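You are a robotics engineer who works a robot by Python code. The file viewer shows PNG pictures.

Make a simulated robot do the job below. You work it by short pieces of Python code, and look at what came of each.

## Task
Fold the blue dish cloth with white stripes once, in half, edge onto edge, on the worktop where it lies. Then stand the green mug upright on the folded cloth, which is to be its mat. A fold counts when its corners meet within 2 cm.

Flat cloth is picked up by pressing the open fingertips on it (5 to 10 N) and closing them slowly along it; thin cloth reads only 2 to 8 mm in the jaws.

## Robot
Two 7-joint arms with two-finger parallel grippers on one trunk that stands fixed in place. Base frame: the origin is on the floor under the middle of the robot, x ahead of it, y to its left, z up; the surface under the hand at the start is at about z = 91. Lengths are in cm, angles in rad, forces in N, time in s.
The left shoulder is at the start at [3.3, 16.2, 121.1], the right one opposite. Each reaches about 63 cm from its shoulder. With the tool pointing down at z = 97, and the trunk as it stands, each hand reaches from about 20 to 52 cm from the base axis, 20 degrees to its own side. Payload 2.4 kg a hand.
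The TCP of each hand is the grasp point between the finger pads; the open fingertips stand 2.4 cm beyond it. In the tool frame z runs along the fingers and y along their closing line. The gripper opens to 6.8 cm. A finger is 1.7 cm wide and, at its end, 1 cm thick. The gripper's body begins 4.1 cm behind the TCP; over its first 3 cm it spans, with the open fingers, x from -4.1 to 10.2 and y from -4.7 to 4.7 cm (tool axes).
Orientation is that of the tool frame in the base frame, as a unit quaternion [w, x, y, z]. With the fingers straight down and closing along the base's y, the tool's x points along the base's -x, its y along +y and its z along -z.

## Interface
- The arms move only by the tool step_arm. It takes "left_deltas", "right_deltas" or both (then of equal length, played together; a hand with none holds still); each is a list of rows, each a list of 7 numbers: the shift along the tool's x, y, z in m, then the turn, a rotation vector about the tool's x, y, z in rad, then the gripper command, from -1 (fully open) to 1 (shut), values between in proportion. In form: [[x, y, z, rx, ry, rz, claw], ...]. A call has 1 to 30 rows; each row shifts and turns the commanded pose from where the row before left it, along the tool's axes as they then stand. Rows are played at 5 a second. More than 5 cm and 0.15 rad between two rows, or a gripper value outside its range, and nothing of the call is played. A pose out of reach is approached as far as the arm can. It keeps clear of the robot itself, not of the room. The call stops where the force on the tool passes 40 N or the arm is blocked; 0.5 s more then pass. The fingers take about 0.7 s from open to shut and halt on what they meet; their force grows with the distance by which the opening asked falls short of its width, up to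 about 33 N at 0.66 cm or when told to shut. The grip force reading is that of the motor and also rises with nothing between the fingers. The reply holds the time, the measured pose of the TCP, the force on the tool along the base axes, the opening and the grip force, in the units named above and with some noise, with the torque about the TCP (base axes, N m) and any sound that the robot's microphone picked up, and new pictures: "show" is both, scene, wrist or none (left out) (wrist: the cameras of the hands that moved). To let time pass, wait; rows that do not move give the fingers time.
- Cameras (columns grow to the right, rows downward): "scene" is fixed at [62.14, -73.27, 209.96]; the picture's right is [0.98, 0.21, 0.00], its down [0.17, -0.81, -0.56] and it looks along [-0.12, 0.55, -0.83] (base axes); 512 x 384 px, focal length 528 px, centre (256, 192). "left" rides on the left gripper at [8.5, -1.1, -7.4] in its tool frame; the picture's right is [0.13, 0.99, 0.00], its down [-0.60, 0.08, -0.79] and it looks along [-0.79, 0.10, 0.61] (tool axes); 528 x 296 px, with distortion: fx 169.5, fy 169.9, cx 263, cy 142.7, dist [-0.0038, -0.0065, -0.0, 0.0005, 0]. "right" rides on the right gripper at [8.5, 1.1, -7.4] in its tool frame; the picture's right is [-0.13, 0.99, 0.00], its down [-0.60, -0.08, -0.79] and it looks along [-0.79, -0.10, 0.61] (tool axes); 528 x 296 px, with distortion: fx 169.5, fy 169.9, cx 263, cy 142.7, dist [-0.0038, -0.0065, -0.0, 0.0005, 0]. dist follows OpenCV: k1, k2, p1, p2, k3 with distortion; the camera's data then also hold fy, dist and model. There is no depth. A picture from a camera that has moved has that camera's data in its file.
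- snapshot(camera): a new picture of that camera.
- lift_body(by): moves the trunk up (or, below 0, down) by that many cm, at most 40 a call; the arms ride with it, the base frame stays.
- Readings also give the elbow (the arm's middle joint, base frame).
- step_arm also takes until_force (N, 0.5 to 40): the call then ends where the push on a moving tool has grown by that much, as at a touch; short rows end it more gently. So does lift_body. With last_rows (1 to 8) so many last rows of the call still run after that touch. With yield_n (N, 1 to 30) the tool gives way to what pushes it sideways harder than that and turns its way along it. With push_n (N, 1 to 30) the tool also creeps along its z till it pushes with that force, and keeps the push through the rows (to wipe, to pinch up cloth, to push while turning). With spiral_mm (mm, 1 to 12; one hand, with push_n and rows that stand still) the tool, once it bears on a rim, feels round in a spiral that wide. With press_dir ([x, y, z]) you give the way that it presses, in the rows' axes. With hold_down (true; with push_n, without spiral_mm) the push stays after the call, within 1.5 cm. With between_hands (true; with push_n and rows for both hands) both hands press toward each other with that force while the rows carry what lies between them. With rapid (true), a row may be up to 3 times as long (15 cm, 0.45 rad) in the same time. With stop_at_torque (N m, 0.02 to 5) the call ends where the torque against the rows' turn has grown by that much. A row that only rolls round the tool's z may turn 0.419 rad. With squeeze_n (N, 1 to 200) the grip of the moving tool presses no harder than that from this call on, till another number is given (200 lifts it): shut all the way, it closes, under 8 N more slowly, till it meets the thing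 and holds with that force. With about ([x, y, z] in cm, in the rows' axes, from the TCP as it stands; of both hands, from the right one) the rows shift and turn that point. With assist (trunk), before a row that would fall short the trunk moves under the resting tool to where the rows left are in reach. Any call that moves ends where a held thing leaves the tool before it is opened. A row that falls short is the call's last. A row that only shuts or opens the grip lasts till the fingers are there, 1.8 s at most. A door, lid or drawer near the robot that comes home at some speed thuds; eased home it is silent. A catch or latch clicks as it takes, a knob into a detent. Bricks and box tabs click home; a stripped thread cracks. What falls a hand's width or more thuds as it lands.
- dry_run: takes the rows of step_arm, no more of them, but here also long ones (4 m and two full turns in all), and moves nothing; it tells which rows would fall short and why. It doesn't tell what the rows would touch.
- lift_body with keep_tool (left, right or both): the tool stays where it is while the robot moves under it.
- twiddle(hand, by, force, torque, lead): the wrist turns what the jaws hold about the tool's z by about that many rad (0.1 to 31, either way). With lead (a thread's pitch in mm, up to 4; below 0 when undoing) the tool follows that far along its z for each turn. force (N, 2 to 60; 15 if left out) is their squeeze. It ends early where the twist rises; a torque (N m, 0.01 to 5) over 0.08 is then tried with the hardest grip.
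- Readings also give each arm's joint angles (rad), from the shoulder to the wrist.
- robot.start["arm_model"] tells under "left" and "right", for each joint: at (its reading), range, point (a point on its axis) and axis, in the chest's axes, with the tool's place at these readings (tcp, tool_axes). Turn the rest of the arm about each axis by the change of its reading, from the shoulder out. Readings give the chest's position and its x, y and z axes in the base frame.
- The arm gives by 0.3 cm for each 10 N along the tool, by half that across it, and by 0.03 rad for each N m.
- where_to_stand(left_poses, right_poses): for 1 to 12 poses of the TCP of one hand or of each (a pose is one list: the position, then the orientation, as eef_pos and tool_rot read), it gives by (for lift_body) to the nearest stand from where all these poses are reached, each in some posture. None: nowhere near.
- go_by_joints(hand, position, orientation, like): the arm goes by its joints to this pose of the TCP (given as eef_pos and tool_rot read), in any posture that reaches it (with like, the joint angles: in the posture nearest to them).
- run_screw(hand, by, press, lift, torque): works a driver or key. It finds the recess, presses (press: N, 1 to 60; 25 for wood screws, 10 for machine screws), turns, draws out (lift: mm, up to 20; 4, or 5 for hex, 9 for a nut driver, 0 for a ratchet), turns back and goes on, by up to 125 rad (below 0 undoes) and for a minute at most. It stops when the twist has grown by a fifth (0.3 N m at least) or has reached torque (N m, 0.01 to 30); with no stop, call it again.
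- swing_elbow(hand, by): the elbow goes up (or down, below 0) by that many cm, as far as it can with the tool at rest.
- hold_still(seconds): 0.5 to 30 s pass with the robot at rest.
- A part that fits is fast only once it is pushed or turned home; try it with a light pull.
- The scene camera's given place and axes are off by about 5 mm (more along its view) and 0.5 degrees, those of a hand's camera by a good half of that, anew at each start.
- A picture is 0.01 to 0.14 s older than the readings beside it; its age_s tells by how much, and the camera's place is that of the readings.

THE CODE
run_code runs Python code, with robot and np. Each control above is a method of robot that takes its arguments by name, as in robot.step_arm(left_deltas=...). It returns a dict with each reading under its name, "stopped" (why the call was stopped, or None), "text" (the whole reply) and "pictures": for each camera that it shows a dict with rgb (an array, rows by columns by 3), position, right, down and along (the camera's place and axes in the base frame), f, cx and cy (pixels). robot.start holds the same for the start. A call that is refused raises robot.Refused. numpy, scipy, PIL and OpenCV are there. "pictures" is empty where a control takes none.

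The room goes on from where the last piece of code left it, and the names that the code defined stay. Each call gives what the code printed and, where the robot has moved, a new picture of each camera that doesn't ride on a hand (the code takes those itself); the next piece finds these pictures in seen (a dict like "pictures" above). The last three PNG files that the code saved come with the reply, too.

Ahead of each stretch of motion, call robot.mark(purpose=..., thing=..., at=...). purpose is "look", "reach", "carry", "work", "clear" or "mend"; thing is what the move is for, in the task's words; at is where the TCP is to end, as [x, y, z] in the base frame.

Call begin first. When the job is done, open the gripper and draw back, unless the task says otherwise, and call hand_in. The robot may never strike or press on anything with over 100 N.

Request:
begin()

```text
The code runs in /workdir/runs/start0.
clock: 0.0
left_eef_pos: [38.43, 19.03, 115.91]
left_tool_rot: [-0.001, -0.001, 1.0, -0.001]
left_contact_force: [-0.7, 0.2, 0.7]
left_ft_torque: [0.0, 0.05, -0.01]
left_gripper_width: 6.77
left_grip_force: 0.1
left_joint angles: [1.676, 0.775, -1.162, 1.557, 1.602, -2.014, 0.796]
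left_elbow: [22.16, 31.49, 123.21]
right_eef_pos: [36.76, -11.59, 122.09]
right_tool_rot: [-0.001, 0.0, 1.0, 0.001]
right_contact_force: [0.6, -0.1, 0.2]
right_ft_torque: [-0.03, -0.01, 0.0]
right_gripper_width: 6.8
right_grip_force: 0.1
right_joint angles: [1.962, 0.567, -1.323, 1.475, -1.307, 2.012, -2.14]
right_elbow: [23.12, -26.68, 128.91]
trunk travel left (down, up): [-42.5, 42.4]
chest position: [1.93, 0.09, 121.24]
chest axes: [[0.9983, 0.0004, -0.0584], [-0.0004, 1.0, -0.0005], [0.0584, 0.0005, 0.9983]]
at 0 s; pictures: scene
```

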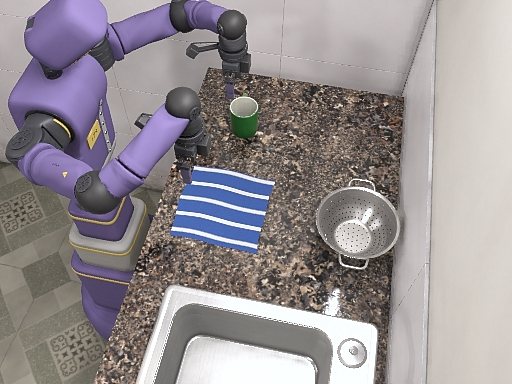

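```python
from PIL import Image
import cv2
print(robot.start.keys())
for k,v in robot.start.items():
    if k not in('pictures','text'): print(k,v)
P={}
for c in ['scene','left','right']:
    r=robot.snapshot(camera=c)
    P[c]=r['pictures'][c]
    print({k:v for k,v in P[c].items() if k!='rgb'})
def save(p,name,s=2,box=None):
    im=Image.fromarray(np.asarray(p['rgb'] if isinstance(p,dict) else p).astype(np.uint8))
    if box: im=im.crop(box)
    im=im.resize((int(im.width*s),int(im.height*s)),Image.BICUBIC); im.save(name)
save(P['scene'],'s.png',5,(150,70,330,280))
save(P['left'],'l.png',2.5)
save(P['right'],'r.png',2.5)
```

```text
dict_keys(['stopped', 'text', 'clock', 'left_eef_pos', 'left_tool_rot', 'left_contact_force', 'left_ft_torque', 'left_gripper_width', 'left_grip_force', 'left_joint angles', 'left_elbow', 'right_eef_pos', 'right_tool_rot', 'right_contact_force', 'right_ft_torque', 'right_gripper_width', 'right_grip_force', 'right_joint angles', 'right_elbow', 'trunk travel left (down, up)', 'chest position', 'chest axes', 'pictures', 'arm_model'])
stopped None
clock 0.0
left_eef_pos [38.43, 19.03, 115.91]
left_tool_rot [-0.001, -0.001, 1.0, -0.001]
left_contact_force [-0.7, 0.2, 0.7]
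left_ft_torque [0.0, 0.05, -0.01]
left_gripper_width 6.77
left_grip_force 0.1
left_joint angles [1.676, 0.775, -1.162, 1.557, 1.602, -2.014, 0.796]
left_elbow [22.16, 31.49, 123.21]
right_eef_pos [36.76, -11.59, 122.09]
right_tool_rot [-0.001, 0.0, 1.0, 0.001]
right_contact_force [0.6, -0.1, 0.2]
right_ft_torque [-0.03, -0.01, 0.0]
right_gripper_width 6.8
right_grip_force 0.1
right_joint angles [1.962, 0.567, -1.323, 1.475, -1.307, 2.012, -2.14]
right_elbow [23.12, -26.68, 128.91]
trunk travel left (down, up) [-42.5, 42.4]
chest position [1.93, 0.09, 121.24]
chest axes [[0.9983, 0.0004, -0.0584], [-0.0004, 1.0, -0.0005], [0.0584, 0.0005, 0.9983]]
arm_model {'left': {'at': [1.67621, 0.77528, -1.16221, 1.55666, 1.60186, -2.01359, 0.79622], 'range': [[-1.15192, 2.96706], [-0.40143, 2.56563], [-2.56563, 2.56563], [0.03491, 2.51327], [-2.86234, 2.86234], [-2.00713, 2.00713], [-3.00197, 3.00197]], 'point': [[1.37, 10.05, 0.01], [1.37, 16.17, 0.02], [6.47, 21.19, 0.58], [19.91, 31.19, 3.13], [26.02, 28.49, 6.61], [35.1, 18.8, 13.62], [35.44, 18.8, 8.13]], 'axis': [[0.0, -1.0, -0.0005], [-0.1103, -0.0005, 0.9939], [-0.7098, -0.7, -0.0791], [0.3776, -0.2833, -0.8816], [-0.6047, 0.6456, -0.4665], [-0.7127, -0.7001, -0.0451], [-0.0623, -0.0009, 0.9981]], 'slides': [False, False, False, False, False, False, False], 'tcp': [36.13, 18.81, -2.95], 'tool_axes': [[-0.9981, -0.001, -0.0623], [-0.001, 1.0, 0.0009], [0.0623, 0.0009, -0.9981]]}, 'right': {'at': [1.96192, 0.56776, -1.32348, 1.47498, -1.30655, 2.01184, -2.1389], 'range': [[-1.15192, 2.96706], [-0.40143, 2.56563], [-2.56563, 2.56563], [0.03491, 2.51327], [-2.86234, 2.86234], [-2.00713, 2.00713], [-3.00197, 3.00197]], 'point': [[1.37, -10.17, 0.0], [1.37, -16.28, 0.0], [6.96, -20.14, 2.34], [20.99, -27.0, 8.9], [26.17, -23.23, 12.87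], [33.06, -11.78, 19.73], [33.4, -11.78, 14.24]], 'axis': [[0.0, -1.0, -0.0005], [0.3861, 0.0004, -0.9225], [0.7778, -0.5378, 0.3252], [-0.4957, -0.2068, 0.8435], [0.459, 0.7621, 0.4566], [-0.8412, 0.5382, -0.0527], [0.0626, 0.0001, -0.998]], 'slides': [False, False, False, False, False, False, False], 'tcp': [34.1, -11.78, 3.16], 'tool_axes': [[-0.998, 0.0001, -0.0626], [0.0001, 1.0, 0.0001], [0.0626, 0.0001, -0.998]]}}
{'position': array([ 62.14, -73.27, 209.96]), 'right': array([0.9782, 0.2076, 0.    ]), 'down': array([ 0.1717, -0.8091, -0.562 ]), 'along': array([-0.1167,  0.5498, -0.8271]), 'f': 527.5, 'cx': 256.0, 'cy': 192.0, 'age_s': 0.087}
{'position': array([ 29.98,  17.79, 123.32]), 'right': array([-1.301e-01,  9.915e-01, -5.000e-04]), 'down': array([0.6055, 0.0798, 0.7918]), 'along': array([ 0.7851,  0.1026, -0.6108]), 'f': 169.5, 'cx': 263.0, 'cy': 142.7, 'fy': 169.9, 'dist': array([-0.0038, -0.0065, -0.    ,  0.0005,  0.    ]), 'model': 'radial', 'age_s': 0.034}
{'position': array([ 28.23, -10.44, 129.62]), 'right': array([ 1.278e-01,  9.918e-01, -2.000e-04]), 'down': array([ 0.6051, -0.0778,  0.7924]), 'along': array([ 0.7859, -0.1014, -0.61  ]), 'f': 169.5, 'cx': 263.0, 'cy': 142.7, 'fy': 169.9, 'dist': array([-0.0038, -0.0065, -0.    ,  0.0005,  0.    ]), 'model': 'radial', 'age_s': 0.029}
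at 0 s; pictures: s.png, l.png, r.png
```

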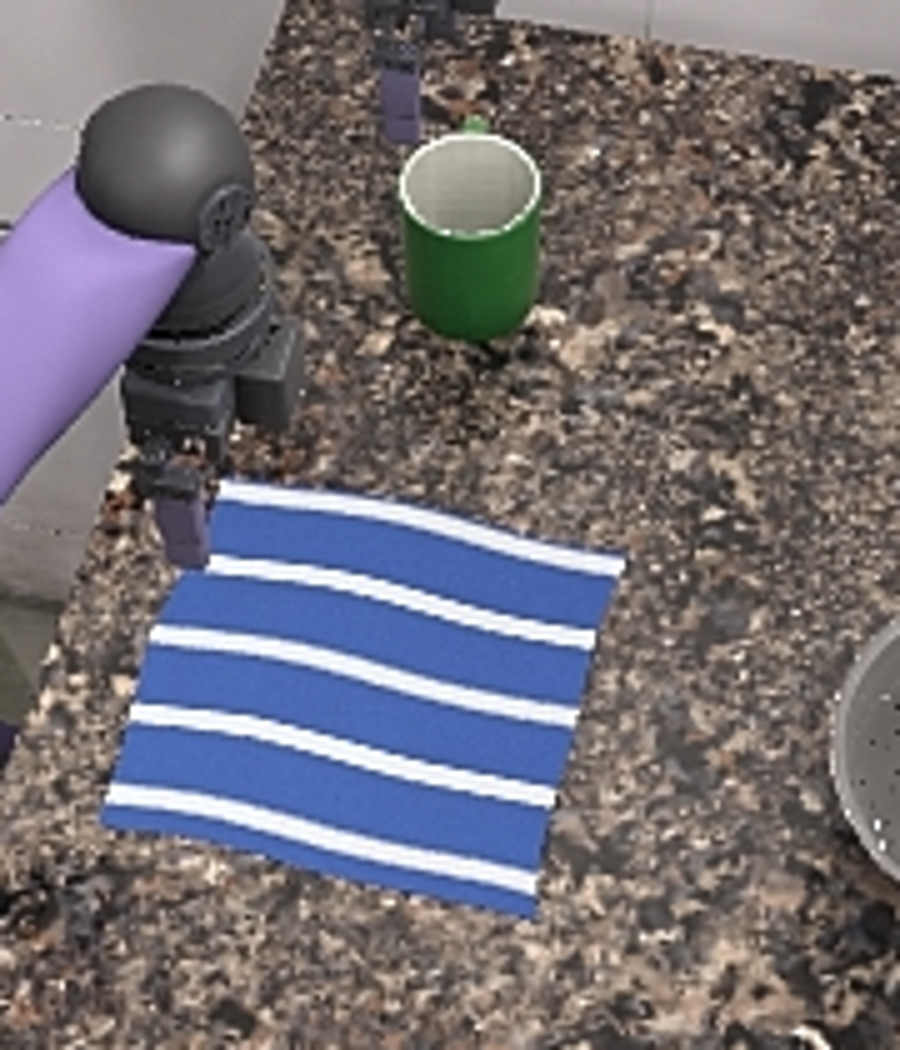

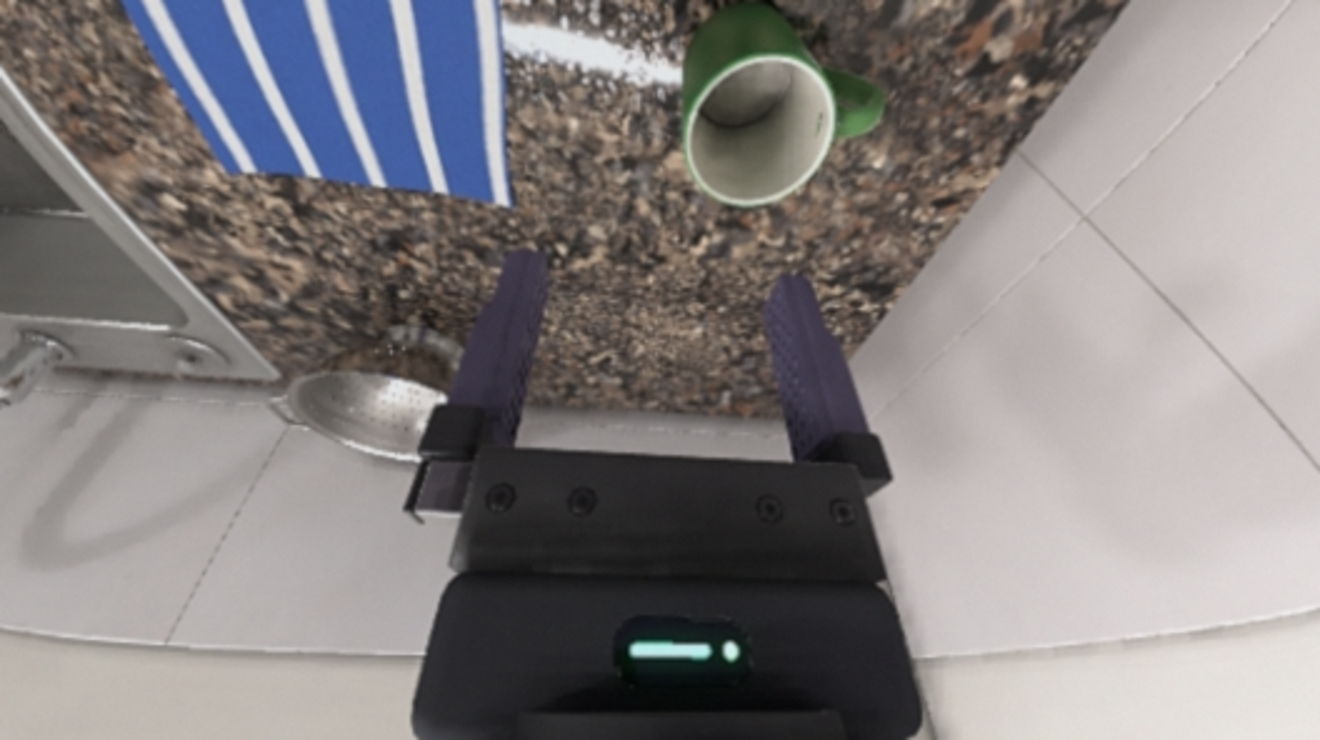

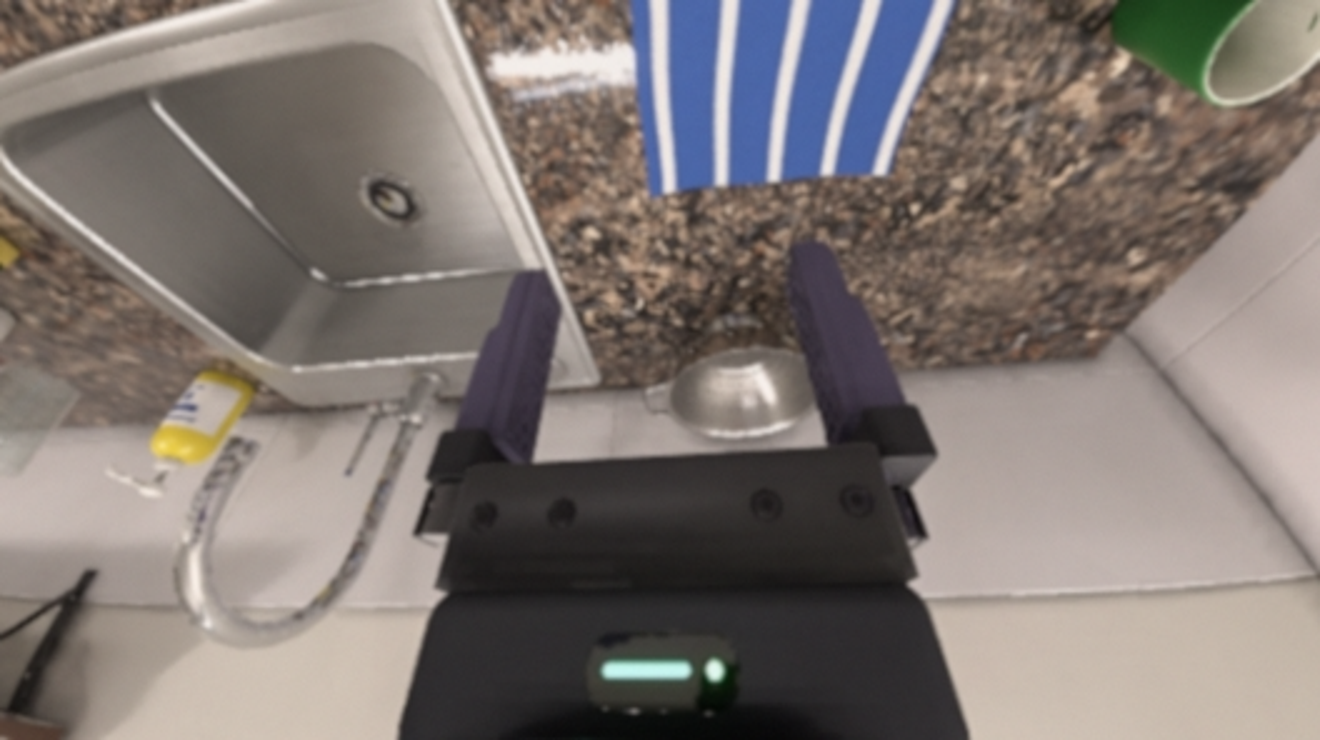

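```python
def ray(p,u,v):
    if 'dist' in p:
        K=np.array([[p['f'],0,p['cx']],[0,p['fy'],p['cy']],[0,0,1]])
        x,y=cv2.undistortPoints(np.array([[[u,v]]],float),K,np.array(p['dist'],float))[0,0]
    else: x,y=(u-p['cx'])/p['f'],(v-p['cy'])/p['f']
    d=np.array(p['along'])+x*np.array(p['right'])+y*np.array(p['down'])
    return np.array(p['position'],float),d/np.linalg.norm(d)
def hit(p,u,v,z):
    o,d=ray(p,u,v); return o+d*(z-o[2])/d[2]
def proj(p,X):
    X=np.atleast_2d(X)-p['position']
    c=np.stack([X@p['right'],X@p['down'],X@p['along']],1)
    x,y=c[:,0]/c[:,2],c[:,1]/c[:,2]
    if 'dist' in p:
        k1,k2,p1,p2,k3=p['dist']; r2=x*x+y*y; k=1+k1*r2+k2*r2**2+k3*r2**3
        x,y=x*k+2*p1*x*y+p2*(r2+2*x*x), y*k+p1*(r2+2*y*y)+2*p2*x*y
    return np.stack([p['cx']+p['f']*x,p['cy']+p.get('fy',p['f'])*y],1)
def tri(*rs):
    A=np.zeros((3,3));b=np.zeros(3)
    for o,d in rs:
        M=np.eye(3)-np.outer(d,d);A+=M;b+=M@o
    X=np.linalg.solve(A,b)
    return X,[round(float(np.linalg.norm(np.cross(X-o,d))),2) for o,d in rs]
np.set_printoptions(precision=2,suppress=True)
S=P['scene'];L=P['left'];Rr=P['right']
for n,(x,y) in dict(nearL=(222,478),farL=(626,556),farR=(535,918),nearR=(102,824)).items():
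    print(n,hit(S,150+x/5,70+y/5,91.2))
print('L farL',hit(L,513/2.5,207/2.5,91.2),'farR',hit(L,230/2.5,174/2.5,91.2))
print('R farL',hit(Rr,889/2.5,175/2.5,91.2),'farR',hit(Rr,652/2.5,196/2.5,91.2))
print(tri(ray(S,150+626/5,70+556/5),ray(L,513/2.5,207/2.5),ray(Rr,889/2.5,175/2.5)))
print(tri(ray(S,150+535/5,70+918/5),ray(L,230/2.5,174/2.5),ray(Rr,652/2.5,196/2.5)))
print('mug',tri(ray(S,150+470/5,70+186/5),ray(L,760/2.5,128/2.5)))
def topview(p,z,x0=15,x1=65,y0=-30,y1=40,s=14):
    # image: up = +x, left = +y
    ys=np.arange(y1,y0,-1/s); xs=np.arange(x1,x0,-1/s)
    Y,X=np.meshgrid(ys,xs)
    uv=proj(p,np.stack([X.ravel(),Y.ravel(),np.full(X.size,z)],1)).astype(np.float32)
    im=cv2.remap(np.ascontiguousarray(p['rgb']),(uv[:,0]-0.5).reshape(X.shape),(uv[:,1]-0.5).reshape(X.shape),cv2.INTER_CUBIC)
    for x in range(int(np.ceil(x0/5)*5),int(x1)+1,5):
        r=int((x1-x)*s); cv2.line(im,(0,r),(12,r),(255,255,0),1); cv2.putText(im,str(x),(14,r+4),0,0.45,(255,255,0),1)
        for y in range(int(np.ceil(y0/5)*5),int(y1)+1,5):
            cv2.drawMarker(im,(int((y1-y)*s),r),(255,0,0),0,7,1)
    for y in range(int(np.ceil(y0/5)*5),int(y1)+1,5):
        c=int((y1-y)*s); cv2.putText(im,str(y),(c-8,14),0,0.45,(255,255,0),1)
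    return im
save(topview(S,91.2),'t.png',1)
save(topview(L,91.2),'tl.png',1)
save(topview(Rr,91.2),'tr.png',1)
```

```text
nearL [26.54 10.87 91.2 ]
farL [49.82 10.3  91.2 ]
farR [ 49.53 -12.65  91.2 ]
nearR [ 26.55 -11.97  91.2 ]
L farL [52.2   8.25 91.2 ] farR [ 51.94 -14.09  91.2 ]
R farL [52.34  8.77 91.2 ] farR [ 51.66 -14.02  91.2 ]
(array([50.58,  8.39, 93.47]), [0.57, 0.53, 0.81])
(array([ 50.45, -13.36,  92.73]), [0.76, 0.85, 0.56])
mug (array([ 38.08,  23.52, 104.07]), [0.23, 0.23])
at 0 s; pictures: t.png, tl.png, tr.png
```

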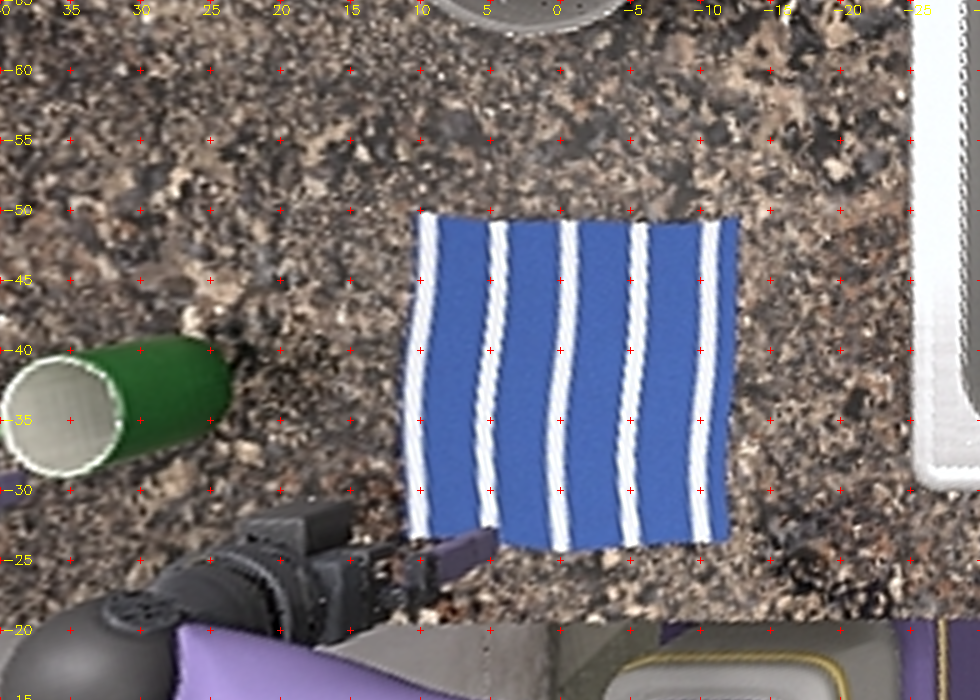

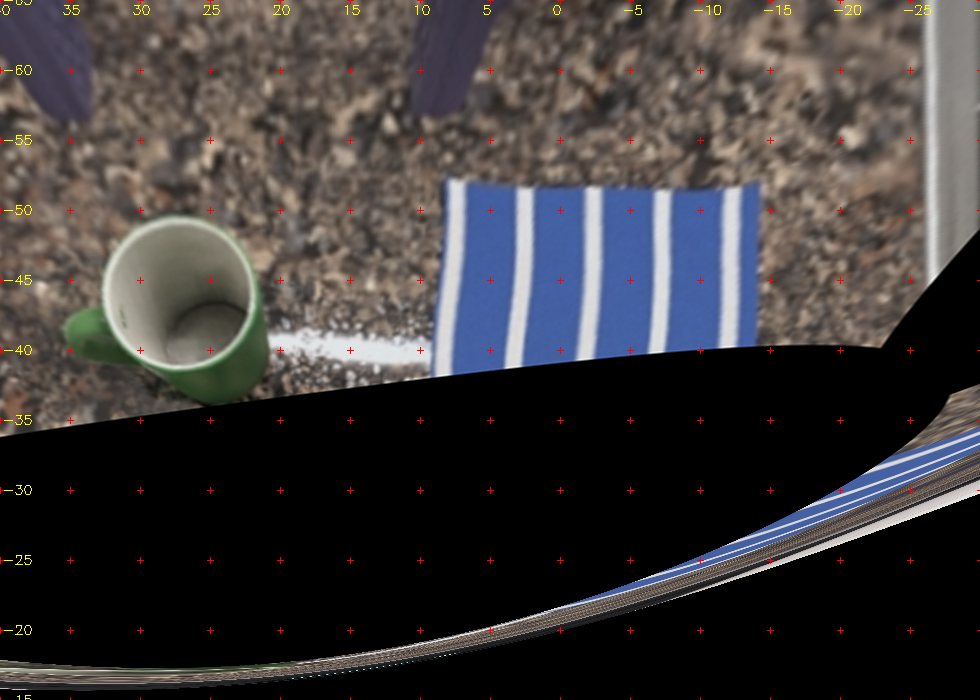

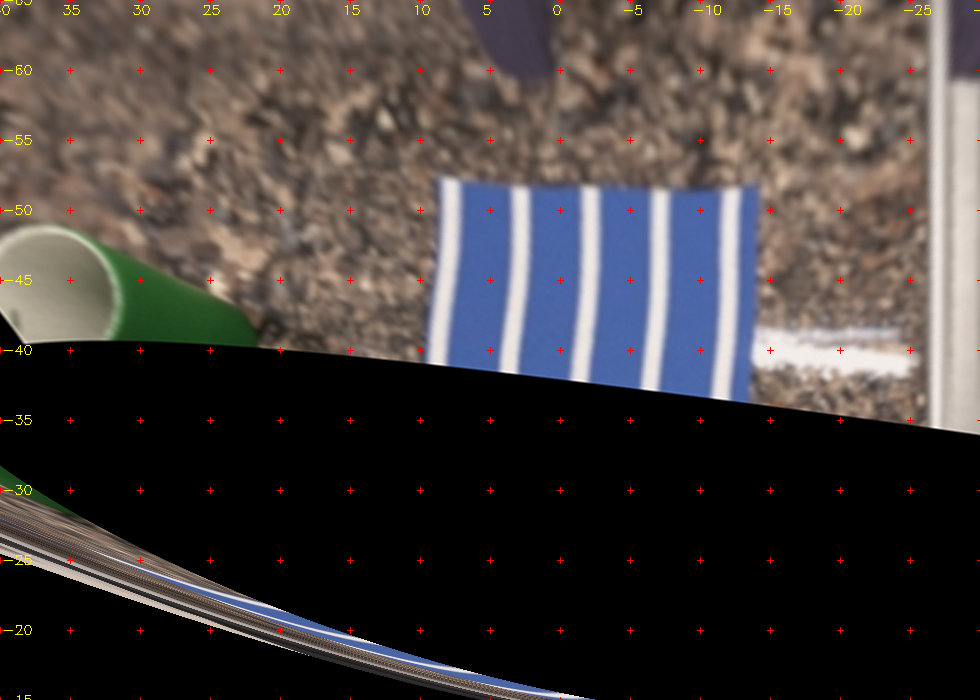

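```python
from scipy.spatial.transform import Rotation as Rot, Slerp
from scipy.optimize import least_squares
def avgshot(c,n=4):
    ps=[robot.snapshot(camera=c)['pictures'][c] for _ in range(n)]
    p=dict(ps[-1]); p['rgb']=np.mean([q['rgb'] for q in ps],0).round().astype(np.uint8)
    p['position']=np.mean([q['position'] for q in ps],0)
    return p
S0,L0,R0=avgshot('scene'),avgshot('left'),avgshot('right')
def rawtop(p,z,x0,x1,y0,y1,s):
    ys=np.arange(y1,y0,-1/s); xs=np.arange(x1,x0,-1/s)
    Y,X=np.meshgrid(ys,xs)
    uv=proj(p,np.stack([X.ravel(),Y.ravel(),np.full(X.size,z)],1)).astype(np.float32)
    return cv2.remap(np.ascontiguousarray(p['rgb']),(uv[:,0]-0.5).reshape(X.shape),(uv[:,1]-0.5).reshape(X.shape),cv2.INTER_CUBIC)
def match(pa,pb,x,y,z=91.0,h=3,srch=4,s=8):
    g=lambda im:cv2.GaussianBlur(cv2.cvtColor(im,cv2.COLOR_RGB2GRAY).astype(np.float32),(0,0),1.2)
    a=g(rawtop(pa,z,x-h,x+h,y-h,y+h,s)); b=g(rawtop(pb,z,x-h-srch,x+h+srch,y-h-srch,y+h+srch,s))
    m=cv2.matchTemplate(b,a,cv2.TM_CCOEFF_NORMED); _,mx,_,(j,i)=cv2.minMaxLoc(m)
    if 0<i<m.shape[0]-1 and 0<j<m.shape[1]-1:
        di=0.5*(m[i-1,j]-m[i+1,j])/(m[i-1,j]-2*m[i,j]+m[i+1,j]); dj=0.5*(m[i,j-1]-m[i,j+1])/(m[i,j-1]-2*m[i,j]+m[i,j+1])
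    else: di=dj=0;mx=0
    return mx,np.array([srch-(i+di)/s,srch-(j+dj)/s])
M=[]
for na,pa,nb,pb in [('L',L0,'S',S0),('R',R0,'S',S0),('L',L0,'R',R0)]:
    for x in [45,50,56,62,68]:
        for y in [-20,-12,-5,2,13,18,25,38]:
            mx,d=match(pa,pb,x,y)
            if mx>0.62:
                print(na,nb,x,y,round(mx,2),d); M.append((na,nb,proj(pa,[x,y,91.0])[0],proj(pb,[x+d[0],y+d[1],91.0])[0],mx,d))
Q90=Rot.from_matrix(np.array([[0,1,0],[1,0,0],[0,0,-1]]).T)
def q_of(R): x,y,z,w=R.as_quat(); return [w,x,y,z]
def R_of(q): return Rot.from_quat([q[1],q[2],q[3],q[0]])
print(robot.where_to_stand(left_poses=[[49.5,6.5,93.3]+q_of(Q90),[30,7,94]+q_of(Q90),[40,7,103]+q_of(Q90)],right_poses=[[49.5,-11.8,93.3]+q_of(Q90),[30,-11.5,94]+q_of(Q90),[40,-11.5,103]+q_of(Q90)]))
```

```text
L S 45 -20 0.92 [-2.55  1.54]
L S 45 -12 0.99 [-2.53  1.85]
L S 45 -5 0.99 [-2.35  1.99]
L S 45 13 0.89 [-2.47  2.26]
L S 45 18 0.87 [-2.49  2.39]
L S 45 38 0.95 [-2.49  2.91]
L S 50 -20 0.96 [-2.48  1.49]
L S 50 -12 0.96 [-2.58  1.84]
L S 50 -5 0.98 [-2.56  1.95]
L S 50 2 0.97 [-2.56  2.08]
L S 50 13 0.92 [-2.42  2.22]
L S 50 18 0.95 [-2.43  2.34]
L S 50 38 0.95 [-2.38  2.86]
L S 56 -20 0.94 [-2.39  1.4 ]
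L S 56 -12 0.94 [-2.36  1.57]
L S 56 -5 0.94 [-2.36  1.73]
L S 56 2 0.94 [-2.35  1.88]
L S 56 13 0.95 [-2.3   2.14]
L S 56 18 0.95 [-2.3   2.27]
L S 56 25 0.94 [-2.3   2.44]
L S 56 38 0.79 [-2.24  2.78]
L S 62 -20 0.91 [-2.29  1.36]
L S 62 -12 0.93 [-2.29  1.53]
L S 62 -5 0.92 [-2.28  1.69]
L S 62 2 0.75 [-2.27  1.79]
L S 62 13 0.84 [-2.19  2.06]
L S 62 18 0.89 [-2.2   2.23]
L S 62 25 0.92 [-2.17  2.38]
L S 68 -20 0.85 [-2.25  1.36]
L S 68 -12 0.88 [-2.17  1.4 ]
L S 68 13 0.86 [-2.12  2.01]
L S 68 18 0.86 [-2.15  2.19]
L S 68 25 0.87 [-2.1   2.31]
R S 45 -20 0.84 [-2.26  1.48]
R S 45 -12 0.98 [-2.35  1.57]
R S 45 -5 0.98 [-2.34  1.63]
R S 45 2 0.99 [-3.53 -3.38]
R S 45 13 0.93 [-2.5   1.74]
R S 45 18 0.91 [-2.54  1.81]
R S 45 25 0.93 [-2.67  1.88]
R S 50 -20 0.93 [-2.29  1.47]
R S 50 -12 0.95 [-2.47  1.59]
R S 50 -5 0.97 [-2.59  1.64]
R S 50 2 0.97 [-2.61  1.64]
R S 50 13 0.91 [-2.5   1.72]
R S 50 18 0.91 [-2.56  1.77]
R S 50 25 0.95 [-2.6   1.82]
R S 56 -20 0.92 [-2.33  1.48]
R S 56 -12 0.9 [-2.38  1.5 ]
R S 56 -5 0.88 [-2.42  1.56]
R S 56 2 0.91 [-2.48  1.58]
R S 56 13 0.91 [-2.55  1.68]
R S 56 18 0.92 [-2.58  1.7 ]
R S 56 25 0.9 [-2.62  1.77]
R S 56 38 0.83 [-2.74  1.93]
R S 62 -20 0.91 [-2.39  1.52]
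R S 62 -12 0.89 [-2.47  1.51]
R S 62 -5 0.88 [-2.49  1.56]
R S 62 13 0.82 [-2.6   1.64]
R S 62 18 0.78 [-2.61  1.66]
R S 62 25 0.8 [-2.65  1.71]
R S 62 38 0.79 [-2.72  1.8 ]
R S 68 -20 0.85 [-2.55  1.54]
R S 68 -12 0.86 [-2.53  1.52]
R S 68 13 0.69 [-2.67  1.61]
R S 68 18 0.73 [-2.71  1.57]
R S 68 25 0.75 [-2.71  1.74]
R S 68 38 0.87 [-2.8   1.78]
L R 45 -20 0.86 [-0.26  0.05]
L R 45 -12 0.99 [-0.13  0.28]
L R 45 -5 1.0 [0.04 0.38]
L R 45 2 0.99 [0.68 0.39]
L R 45 13 0.92 [0.05 0.51]
L R 45 18 0.9 [0.07 0.57]
L R 45 25 0.81 [-1.22  3.26]
L R 50 -20 0.98 [-0.19  0.02]
L R 50 -12 0.99 [-0.08  0.25]
L R 50 -5 0.99 [0.01 0.35]
L R 50 2 0.99 [0.04 0.43]
L R 50 13 0.97 [0.09 0.51]
L R 50 18 0.97 [0.15 0.57]
L R 50 38 0.64 [0.54 1.07]
L R 56 -20 0.97 [-0.05 -0.08]
L R 56 -12 0.97 [0.04 0.07]
L R 56 -5 0.97 [0.06 0.17]
L R 56 2 0.97 [0.13 0.3 ]
L R 56 13 0.98 [0.26 0.48]
L R 56 18 0.98 [0.31 0.57]
L R 56 25 0.96 [0.34 0.67]
L R 56 38 0.8 [0.51 0.85]
L R 62 -20 0.98 [ 0.11 -0.15]
L R 62 -12 0.98 [0.18 0.01]
L R 62 -5 0.97 [0.24 0.13]
L R 62 13 0.94 [0.42 0.44]
L R 62 18 0.94 [0.47 0.56]
L R 62 25 0.94 [0.5 0.7]
L R 68 -20 0.98 [ 0.36 -0.23]
L R 68 -12 0.97 [ 0.38 -0.11]
L R 68 -5 0.87 [0.58 0.02]
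L R 68 13 0.91 [0.55 0.44]
L R 68 18 0.94 [0.58 0.54]
L R 68 25 0.92 [0.66 0.66]
{'stopped': None, 'text': 'by: None', 'by': None, 'pictures': {}}
at 0 s; pictures: scene
```

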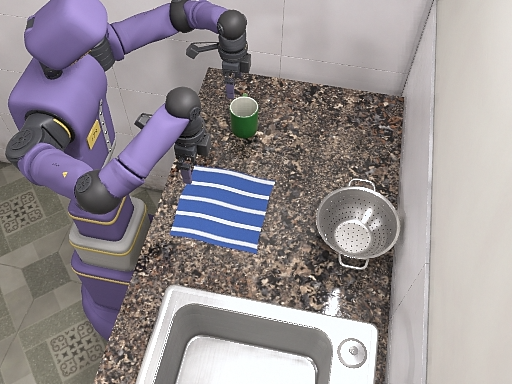

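```python
def corr(p,v):
    # v: rotvec in camera axes (rad), shift in camera axes (cm)
    B=np.stack([p['right'],p['down'],p['along']],1)
    U,_,Vt=np.linalg.svd(B);B=U@Vt
    B2=B@Rot.from_rotvec(v[:3]).as_matrix()
    q=dict(p);q['position']=np.array(p['position'])+B@v[3:6];q['right'],q['down'],q['along']=B2.T
    return q
cams={'S':S0,'L':L0,'R':R0}
Mg=[]
for m in M:
    X=hit(cams[m[0]],*m[2],91.0)
    if 36<X[0]<56 and -17<X[1]<11: continue
    if m[4]<0.8 or (m[1]=='R' and abs(m[5][1])>2): continue
    Mg.append(m)
sig=np.r_[[0.0087]*3,0.5,0.5,0.9,[0.005]*3,[0.28]*3,[0.005]*3,[0.28]*3]
def res(v):
    c={k:corr(cams[k],v[6*i:6*i+6]) for i,k in enumerate('SLR')}
    r=[(hit(c[a],*ua,v[18])-hit(c[b],*ub,v[18]))[:2]/0.05 for a,b,ua,ub,_,_ in Mg]
    return np.r_[np.ravel(r),v[:18]/sig,(v[18]-91)/0.5]
sol=least_squares(res,np.r_[np.zeros(18),91.],loss='soft_l1')
v=sol.x;print(np.round(v[:18]/sig,2),v[18],np.std(sol.fun[:-19])*0.05)
CV={'scene':v[:6],'left':v[6:12],'right':v[12:18]}
Sc=corr(S0,CV['scene'])
for n,(x,y) in dict(nearL=(222,478),farL=(626,556),farR=(535,918),nearR=(102,824)).items():
    print(n,hit(Sc,150+x/5,70+y/5,v[18]+0.2))
im=cv2.resize(S0['rgb'],None,fx=8,fy=8,interpolation=cv2.INTER_CUBIC)
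for h in ['left','right']:
    t=np.array(robot.start[h+'_eef_pos'])
    for dy in(-3.9,3.9):
        for dx in(-.85,.85):
            for p,col in((S0,(255,0,0)),(Sc,(0,255,0))):
                u=proj(p,t+[dx,dy,-2.4])[0]*8; cv2.circle(im,(int(u[0]),int(u[1])),3,col,-1)
save(im,'s.png',1,(160*8,60*8,280*8,200*8))
for h,y in(('left',6.5),('right',-11.8)):
    for x,z in((49.5,93.3),(48,93.3),(46,93.3),(30,94),(40,103),(46,100),(33,100)):
        print(h,x,z,robot.where_to_stand(**{h+'_poses':[[x,y,z]+q_of(Q90)]})['text'])
```

```text
[-1.63  0.81  0.03  1.12 -0.18  0.55 -0.31 -1.44  0.74  0.65 -0.39 -1.31
  1.84 -0.04 -0.4  -0.76  0.13  0.96] 91.18200545671898 0.022739248145580655
nearL [28.92  8.65 91.38]
farL [51.81  8.13 91.38]
farR [ 51.4  -14.34  91.38]
nearR [ 28.76 -13.68  91.38]
left 49.5 93.3 by: None
left 48 93.3 by: None
left 46 93.3 by: -20.0
left 30 94 by: 0.0
left 40 103 by: 0.0
left 46 100 by: -10.0
left 33 100 by: 0.0
right 49.5 93.3 by: None
right 48 93.3 by: -20.0
right 46 93.3 by: -20.0
right 30 94 by: 0.0
right 40 103 by: 0.0
right 46 100 by: -10.0
right 33 100 by: 0.0
at 0 s; pictures: scene, s.png
```

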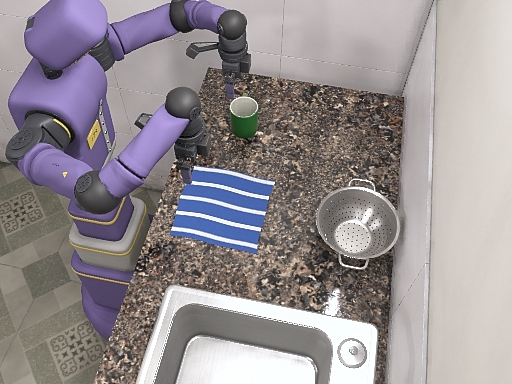

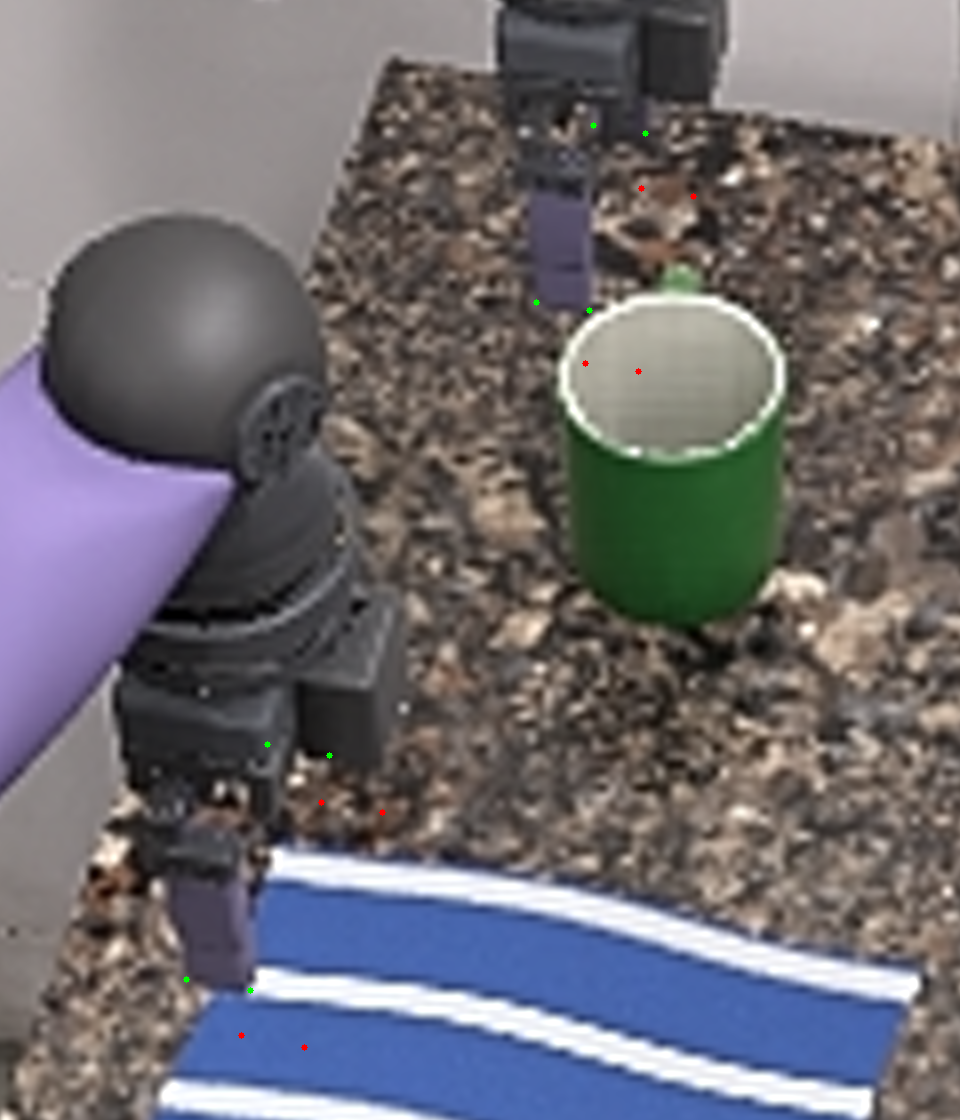

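```python
ST=dict(robot.start)
def upd(r):
    for k,v in r.items():
        if k!='pictures': ST[k]=v
    return r
def cur(h): return np.array(ST[h+'_eef_pos'],float),R_of(ST[h+'_tool_rot'])
def claw(w): return float(np.clip(1-2*w/6.8,-1,1))
def rows_from(p0,R0_,poses):
    out=[]
    for p,R,c in poses:
        d=R0_.inv().apply(np.array(p)-p0)/100; rv=(R0_.inv()*R).as_rotvec()
        out.append([*map(float,d),*map(float,rv),float(c)]); p0,R0_=np.array(p,float),R
    return out
def dry(**kw):
    a={h+'_deltas':rows_from(*cur(h),ps) for h,ps in kw.items()}
    return robot.dry_run(**a)['text']
Rdef=Rot.from_matrix(np.array([[-1,0,0],[0,1,0],[0,0,-1]]).T)
def yaw(a): return Rot.from_euler('z',a,degrees=True)*Rdef
print(Q90.as_matrix(),yaw(-90).as_matrix())
for x in (31,46,47.5,49,50):
    print('---',x)
    print(dry(left=[([x,6.2,100],Q90,0),([x,6.2,93.3],Q90,0)],right=[([x,-12,100],Q90,0),([x,-12,93.3],Q90,0)]))
```

```text
[[ 0.  1.  0.]
 [ 1.  0.  0.]
 [ 0.  0. -1.]] [[-0.  1.  0.]
 [ 1.  0.  0.]
 [ 0.  0. -1.]]
--- 31
every row is in reach
--- 46
every row is in reach
--- 47.5
left hand would fall short: row 2 (row 2: the arm is stretched; short by 0.7 cm and 0.0 rad; the last pose is in reach with the trunk moved by -5.0 cm; with assist the robot looks for a place from which the rows are in reach)
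--- 49
left hand would fall short: row 1, 2 (row 1: the arm is stretched; short by 0.8 cm and 0.052 rad; the last pose is in reach with the trunk moved by -10.0 cm; with assist the robot looks for a place from which the rows are in reach)
right hand would fall short: row 2 (row 2: the arm is stretched; short by 3.1 cm and 0.0 rad; the last pose is in reach with the trunk moved by -5.0 cm; with assist the robot looks for a place from which the rows are in reach)
--- 50
left hand would fall short: row 1, 2 (row 1: the arm is stretched; short by 2.3 cm and 0.14 rad; the last pose is in reach with the trunk moved by -15.0 cm; with assist the robot looks for a place from which the rows are in reach)
right hand would fall short: row 1, 2 (row 1: the arm is stretched; short by 0.9 cm and 0.052 rad; the last pose is in reach with the trunk moved by -10.0 cm; with assist the robot looks for a place from which the rows are in reach)
at 0 s; pictures: scene
```

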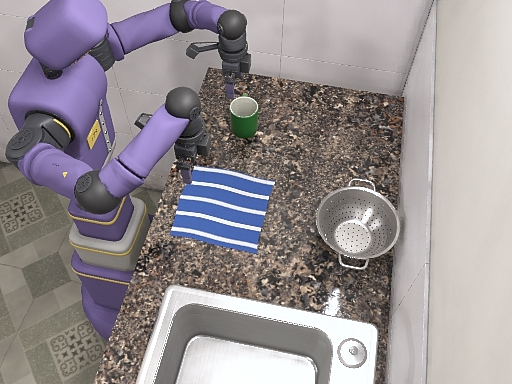

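```python
Lc,Rc=corr(L0,CV['left']),corr(R0,CV['right'])
def zoom(p,box,s,pts=(),name='z.png'):
    im=cv2.resize(np.ascontiguousarray(p['rgb'][box[1]:box[3],box[0]:box[2]]),None,fx=s,fy=s,interpolation=cv2.INTER_CUBIC)
    for X,col in pts:
        for u in proj(p,X):
            cv2.circle(im,(int((u[0]-box[0])*s),int((u[1]-box[1])*s)),1,col,-1)
    if name: save(im,name,1)
    return im
# rim extreme points read off the pictures
rimS=[(160+x/8,60+y/8) for x,y in[(562,378),(784,372),(672,294),(672,459)]]
rimL=[(x/2.5,y/2.5) for x,y in[(687,135),(834,118),(768,57),(748,204),(710,84),(808,178),(703,184),(817,75)]]
def rres(m):
    return [np.linalg.norm(hit(Sc,*u,m[2])[:2]-m[:2])-m[3] for u in rimS]+[np.linalg.norm(hit(Lc,*u,m[2])[:2]-m[:2])-m[3] for u in rimL]
s=least_squares(rres,[39,23,102,4]);mug=s.x;print(mug,s.fun)
a=np.linspace(0,2*np.pi,60)
circ=lambda c,r,z:np.stack([c[0]+r*np.cos(a),c[1]+r*np.sin(a),z+0*a],1)
pts=[(circ(mug,mug[3],mug[2]),(255,0,0)),(circ(mug,mug[3],91.2),(255,255,0))]
i1=zoom(Sc,(215,85,275,150),10,pts,None);i2=zoom(Lc,(260,0,365,93),7,pts,None)
save(np.hstack([i1[:650],i2[:650]]),'z.png',1)
save(topview(Sc,91.35,24,56,-19,14,28),'t.png',1)
save(topview(Rc,91.35,36,56,-19,14,36),'tr.png',1)
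```

```text
[ 39.66  24.53 100.66   3.81] [ 0.03  0.03  0.01  0.    0.01 -0.02 -0.03 -0.01  0.07  0.05 -0.09 -0.06]
at 0 s; pictures: z.png, t.png, tr.png
```

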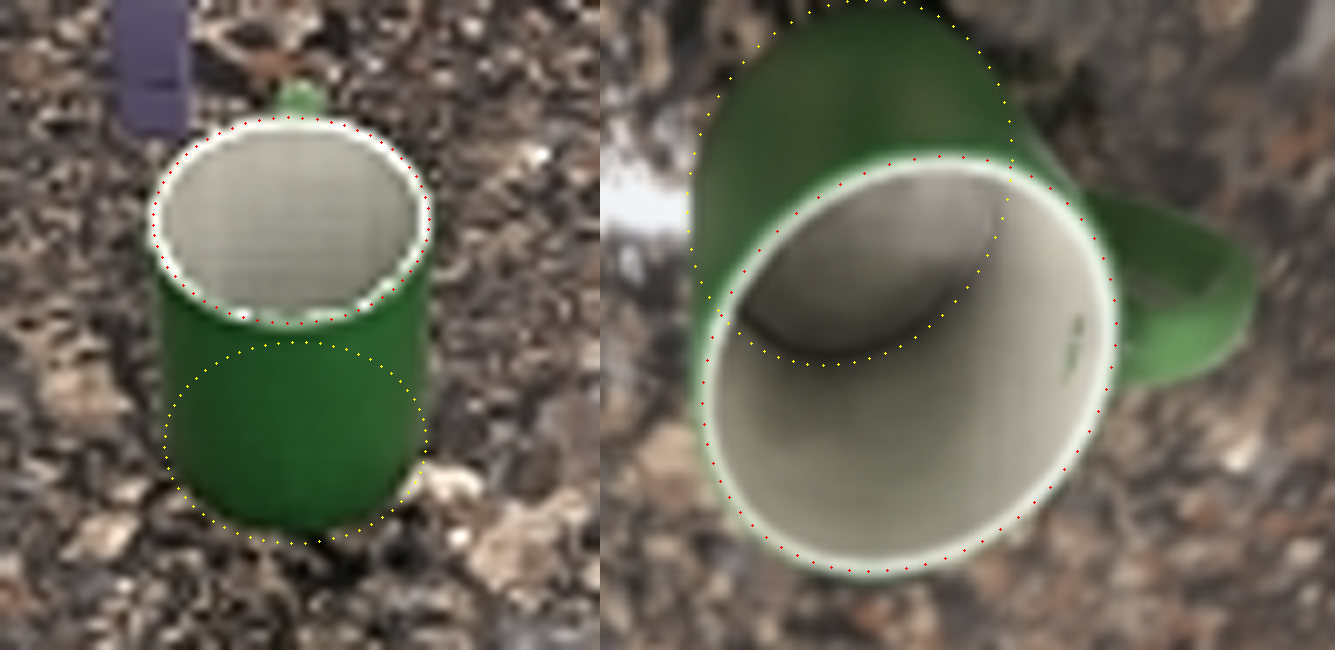

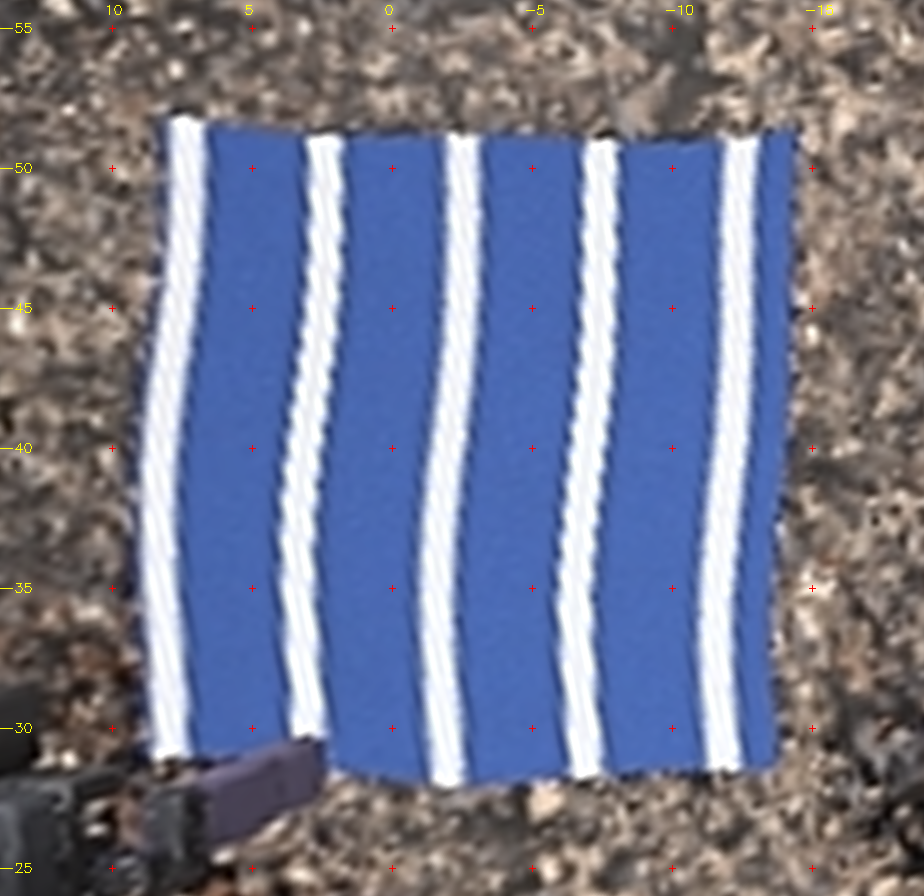

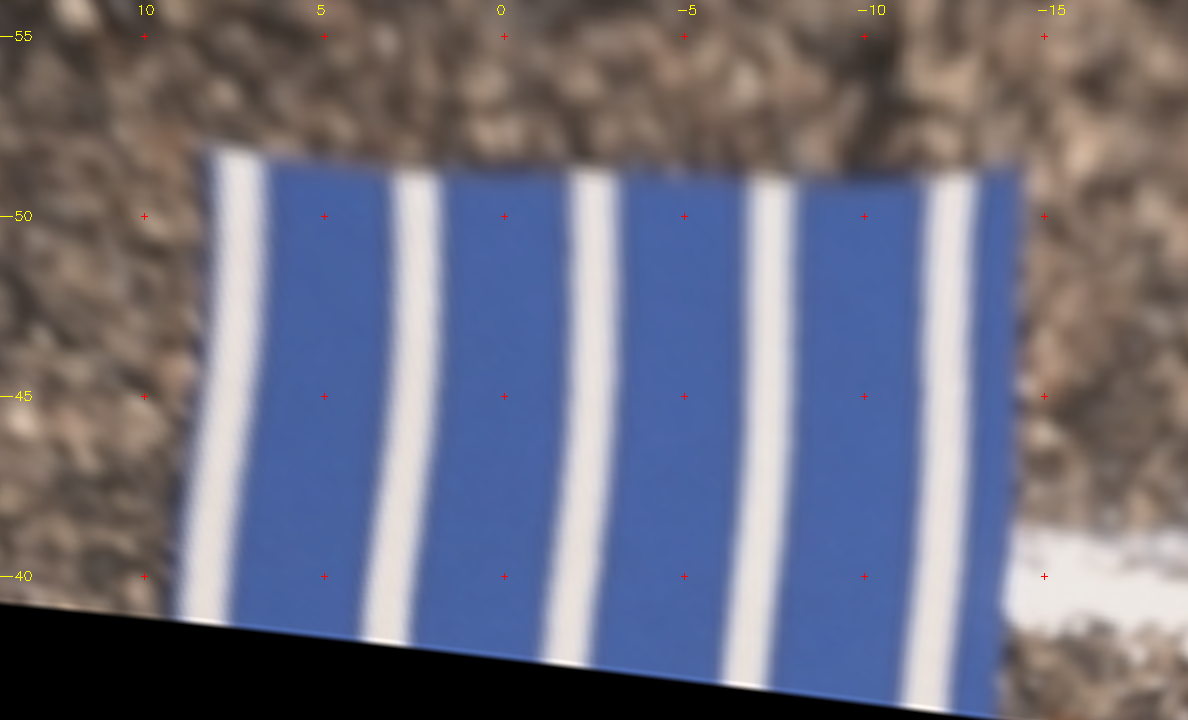

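```python
t=np.array(ST['left_eef_pos'])
pts=[]
for dx,col in((8.5,(255,0,0)),(10.2,(0,255,0)),(12,(0,0,255)),(14,(255,255,0))):
    pts.append((np.array([t+[-dx,dy,dz] for dy in(-3,-1.1,1) for dz in(7.4,)]),col))
im=zoom(Sc,(170,0,270,110),9,(),None)
for X,col in pts:
    for u in proj(Sc,X): cv2.circle(im,(int((u[0]-170)*9),int(u[1]*9)),3,col,-1)
save(im,'z.png',1)
def tilt(a,R=Q90): return Rot.from_euler('y',a,degrees=True)*R   # a>0: body leans to +x
print(tilt(20).apply([0,0,1]))
def both(seq): return dict(left=[([x+.17,6.0,z],R,0) for x,z,R in seq],right=[([x-.17,-11.8,z],R,0) for x,z,R in seq])
print(dry(**both([(40.2,100,Q90),(40.2,93.4,Q90),(37,99,Q90),(32,103,Q90),(27,104,Q90),(33,100,tilt(10)),(39.8,94.5,tilt(20)),(43,97,tilt(12)),(42,104,Q90)])))
print(dry(**both([(40.2,100,Q90),(40.2,93.4,Q90),(37,99,Q90),(32,103,Q90),(27,104,Q90),(33,100,tilt(10)),(39.8,94.5,tilt(25)),(42,96,tilt(18))])))
save(topview(Sc,91.2,15,60,-30,40,14),'t.png',1)
```

```text
[-0.34  0.   -0.94]
every row is in reach
every row is in reach
at 0 s; pictures: scene, z.png, t.png
```

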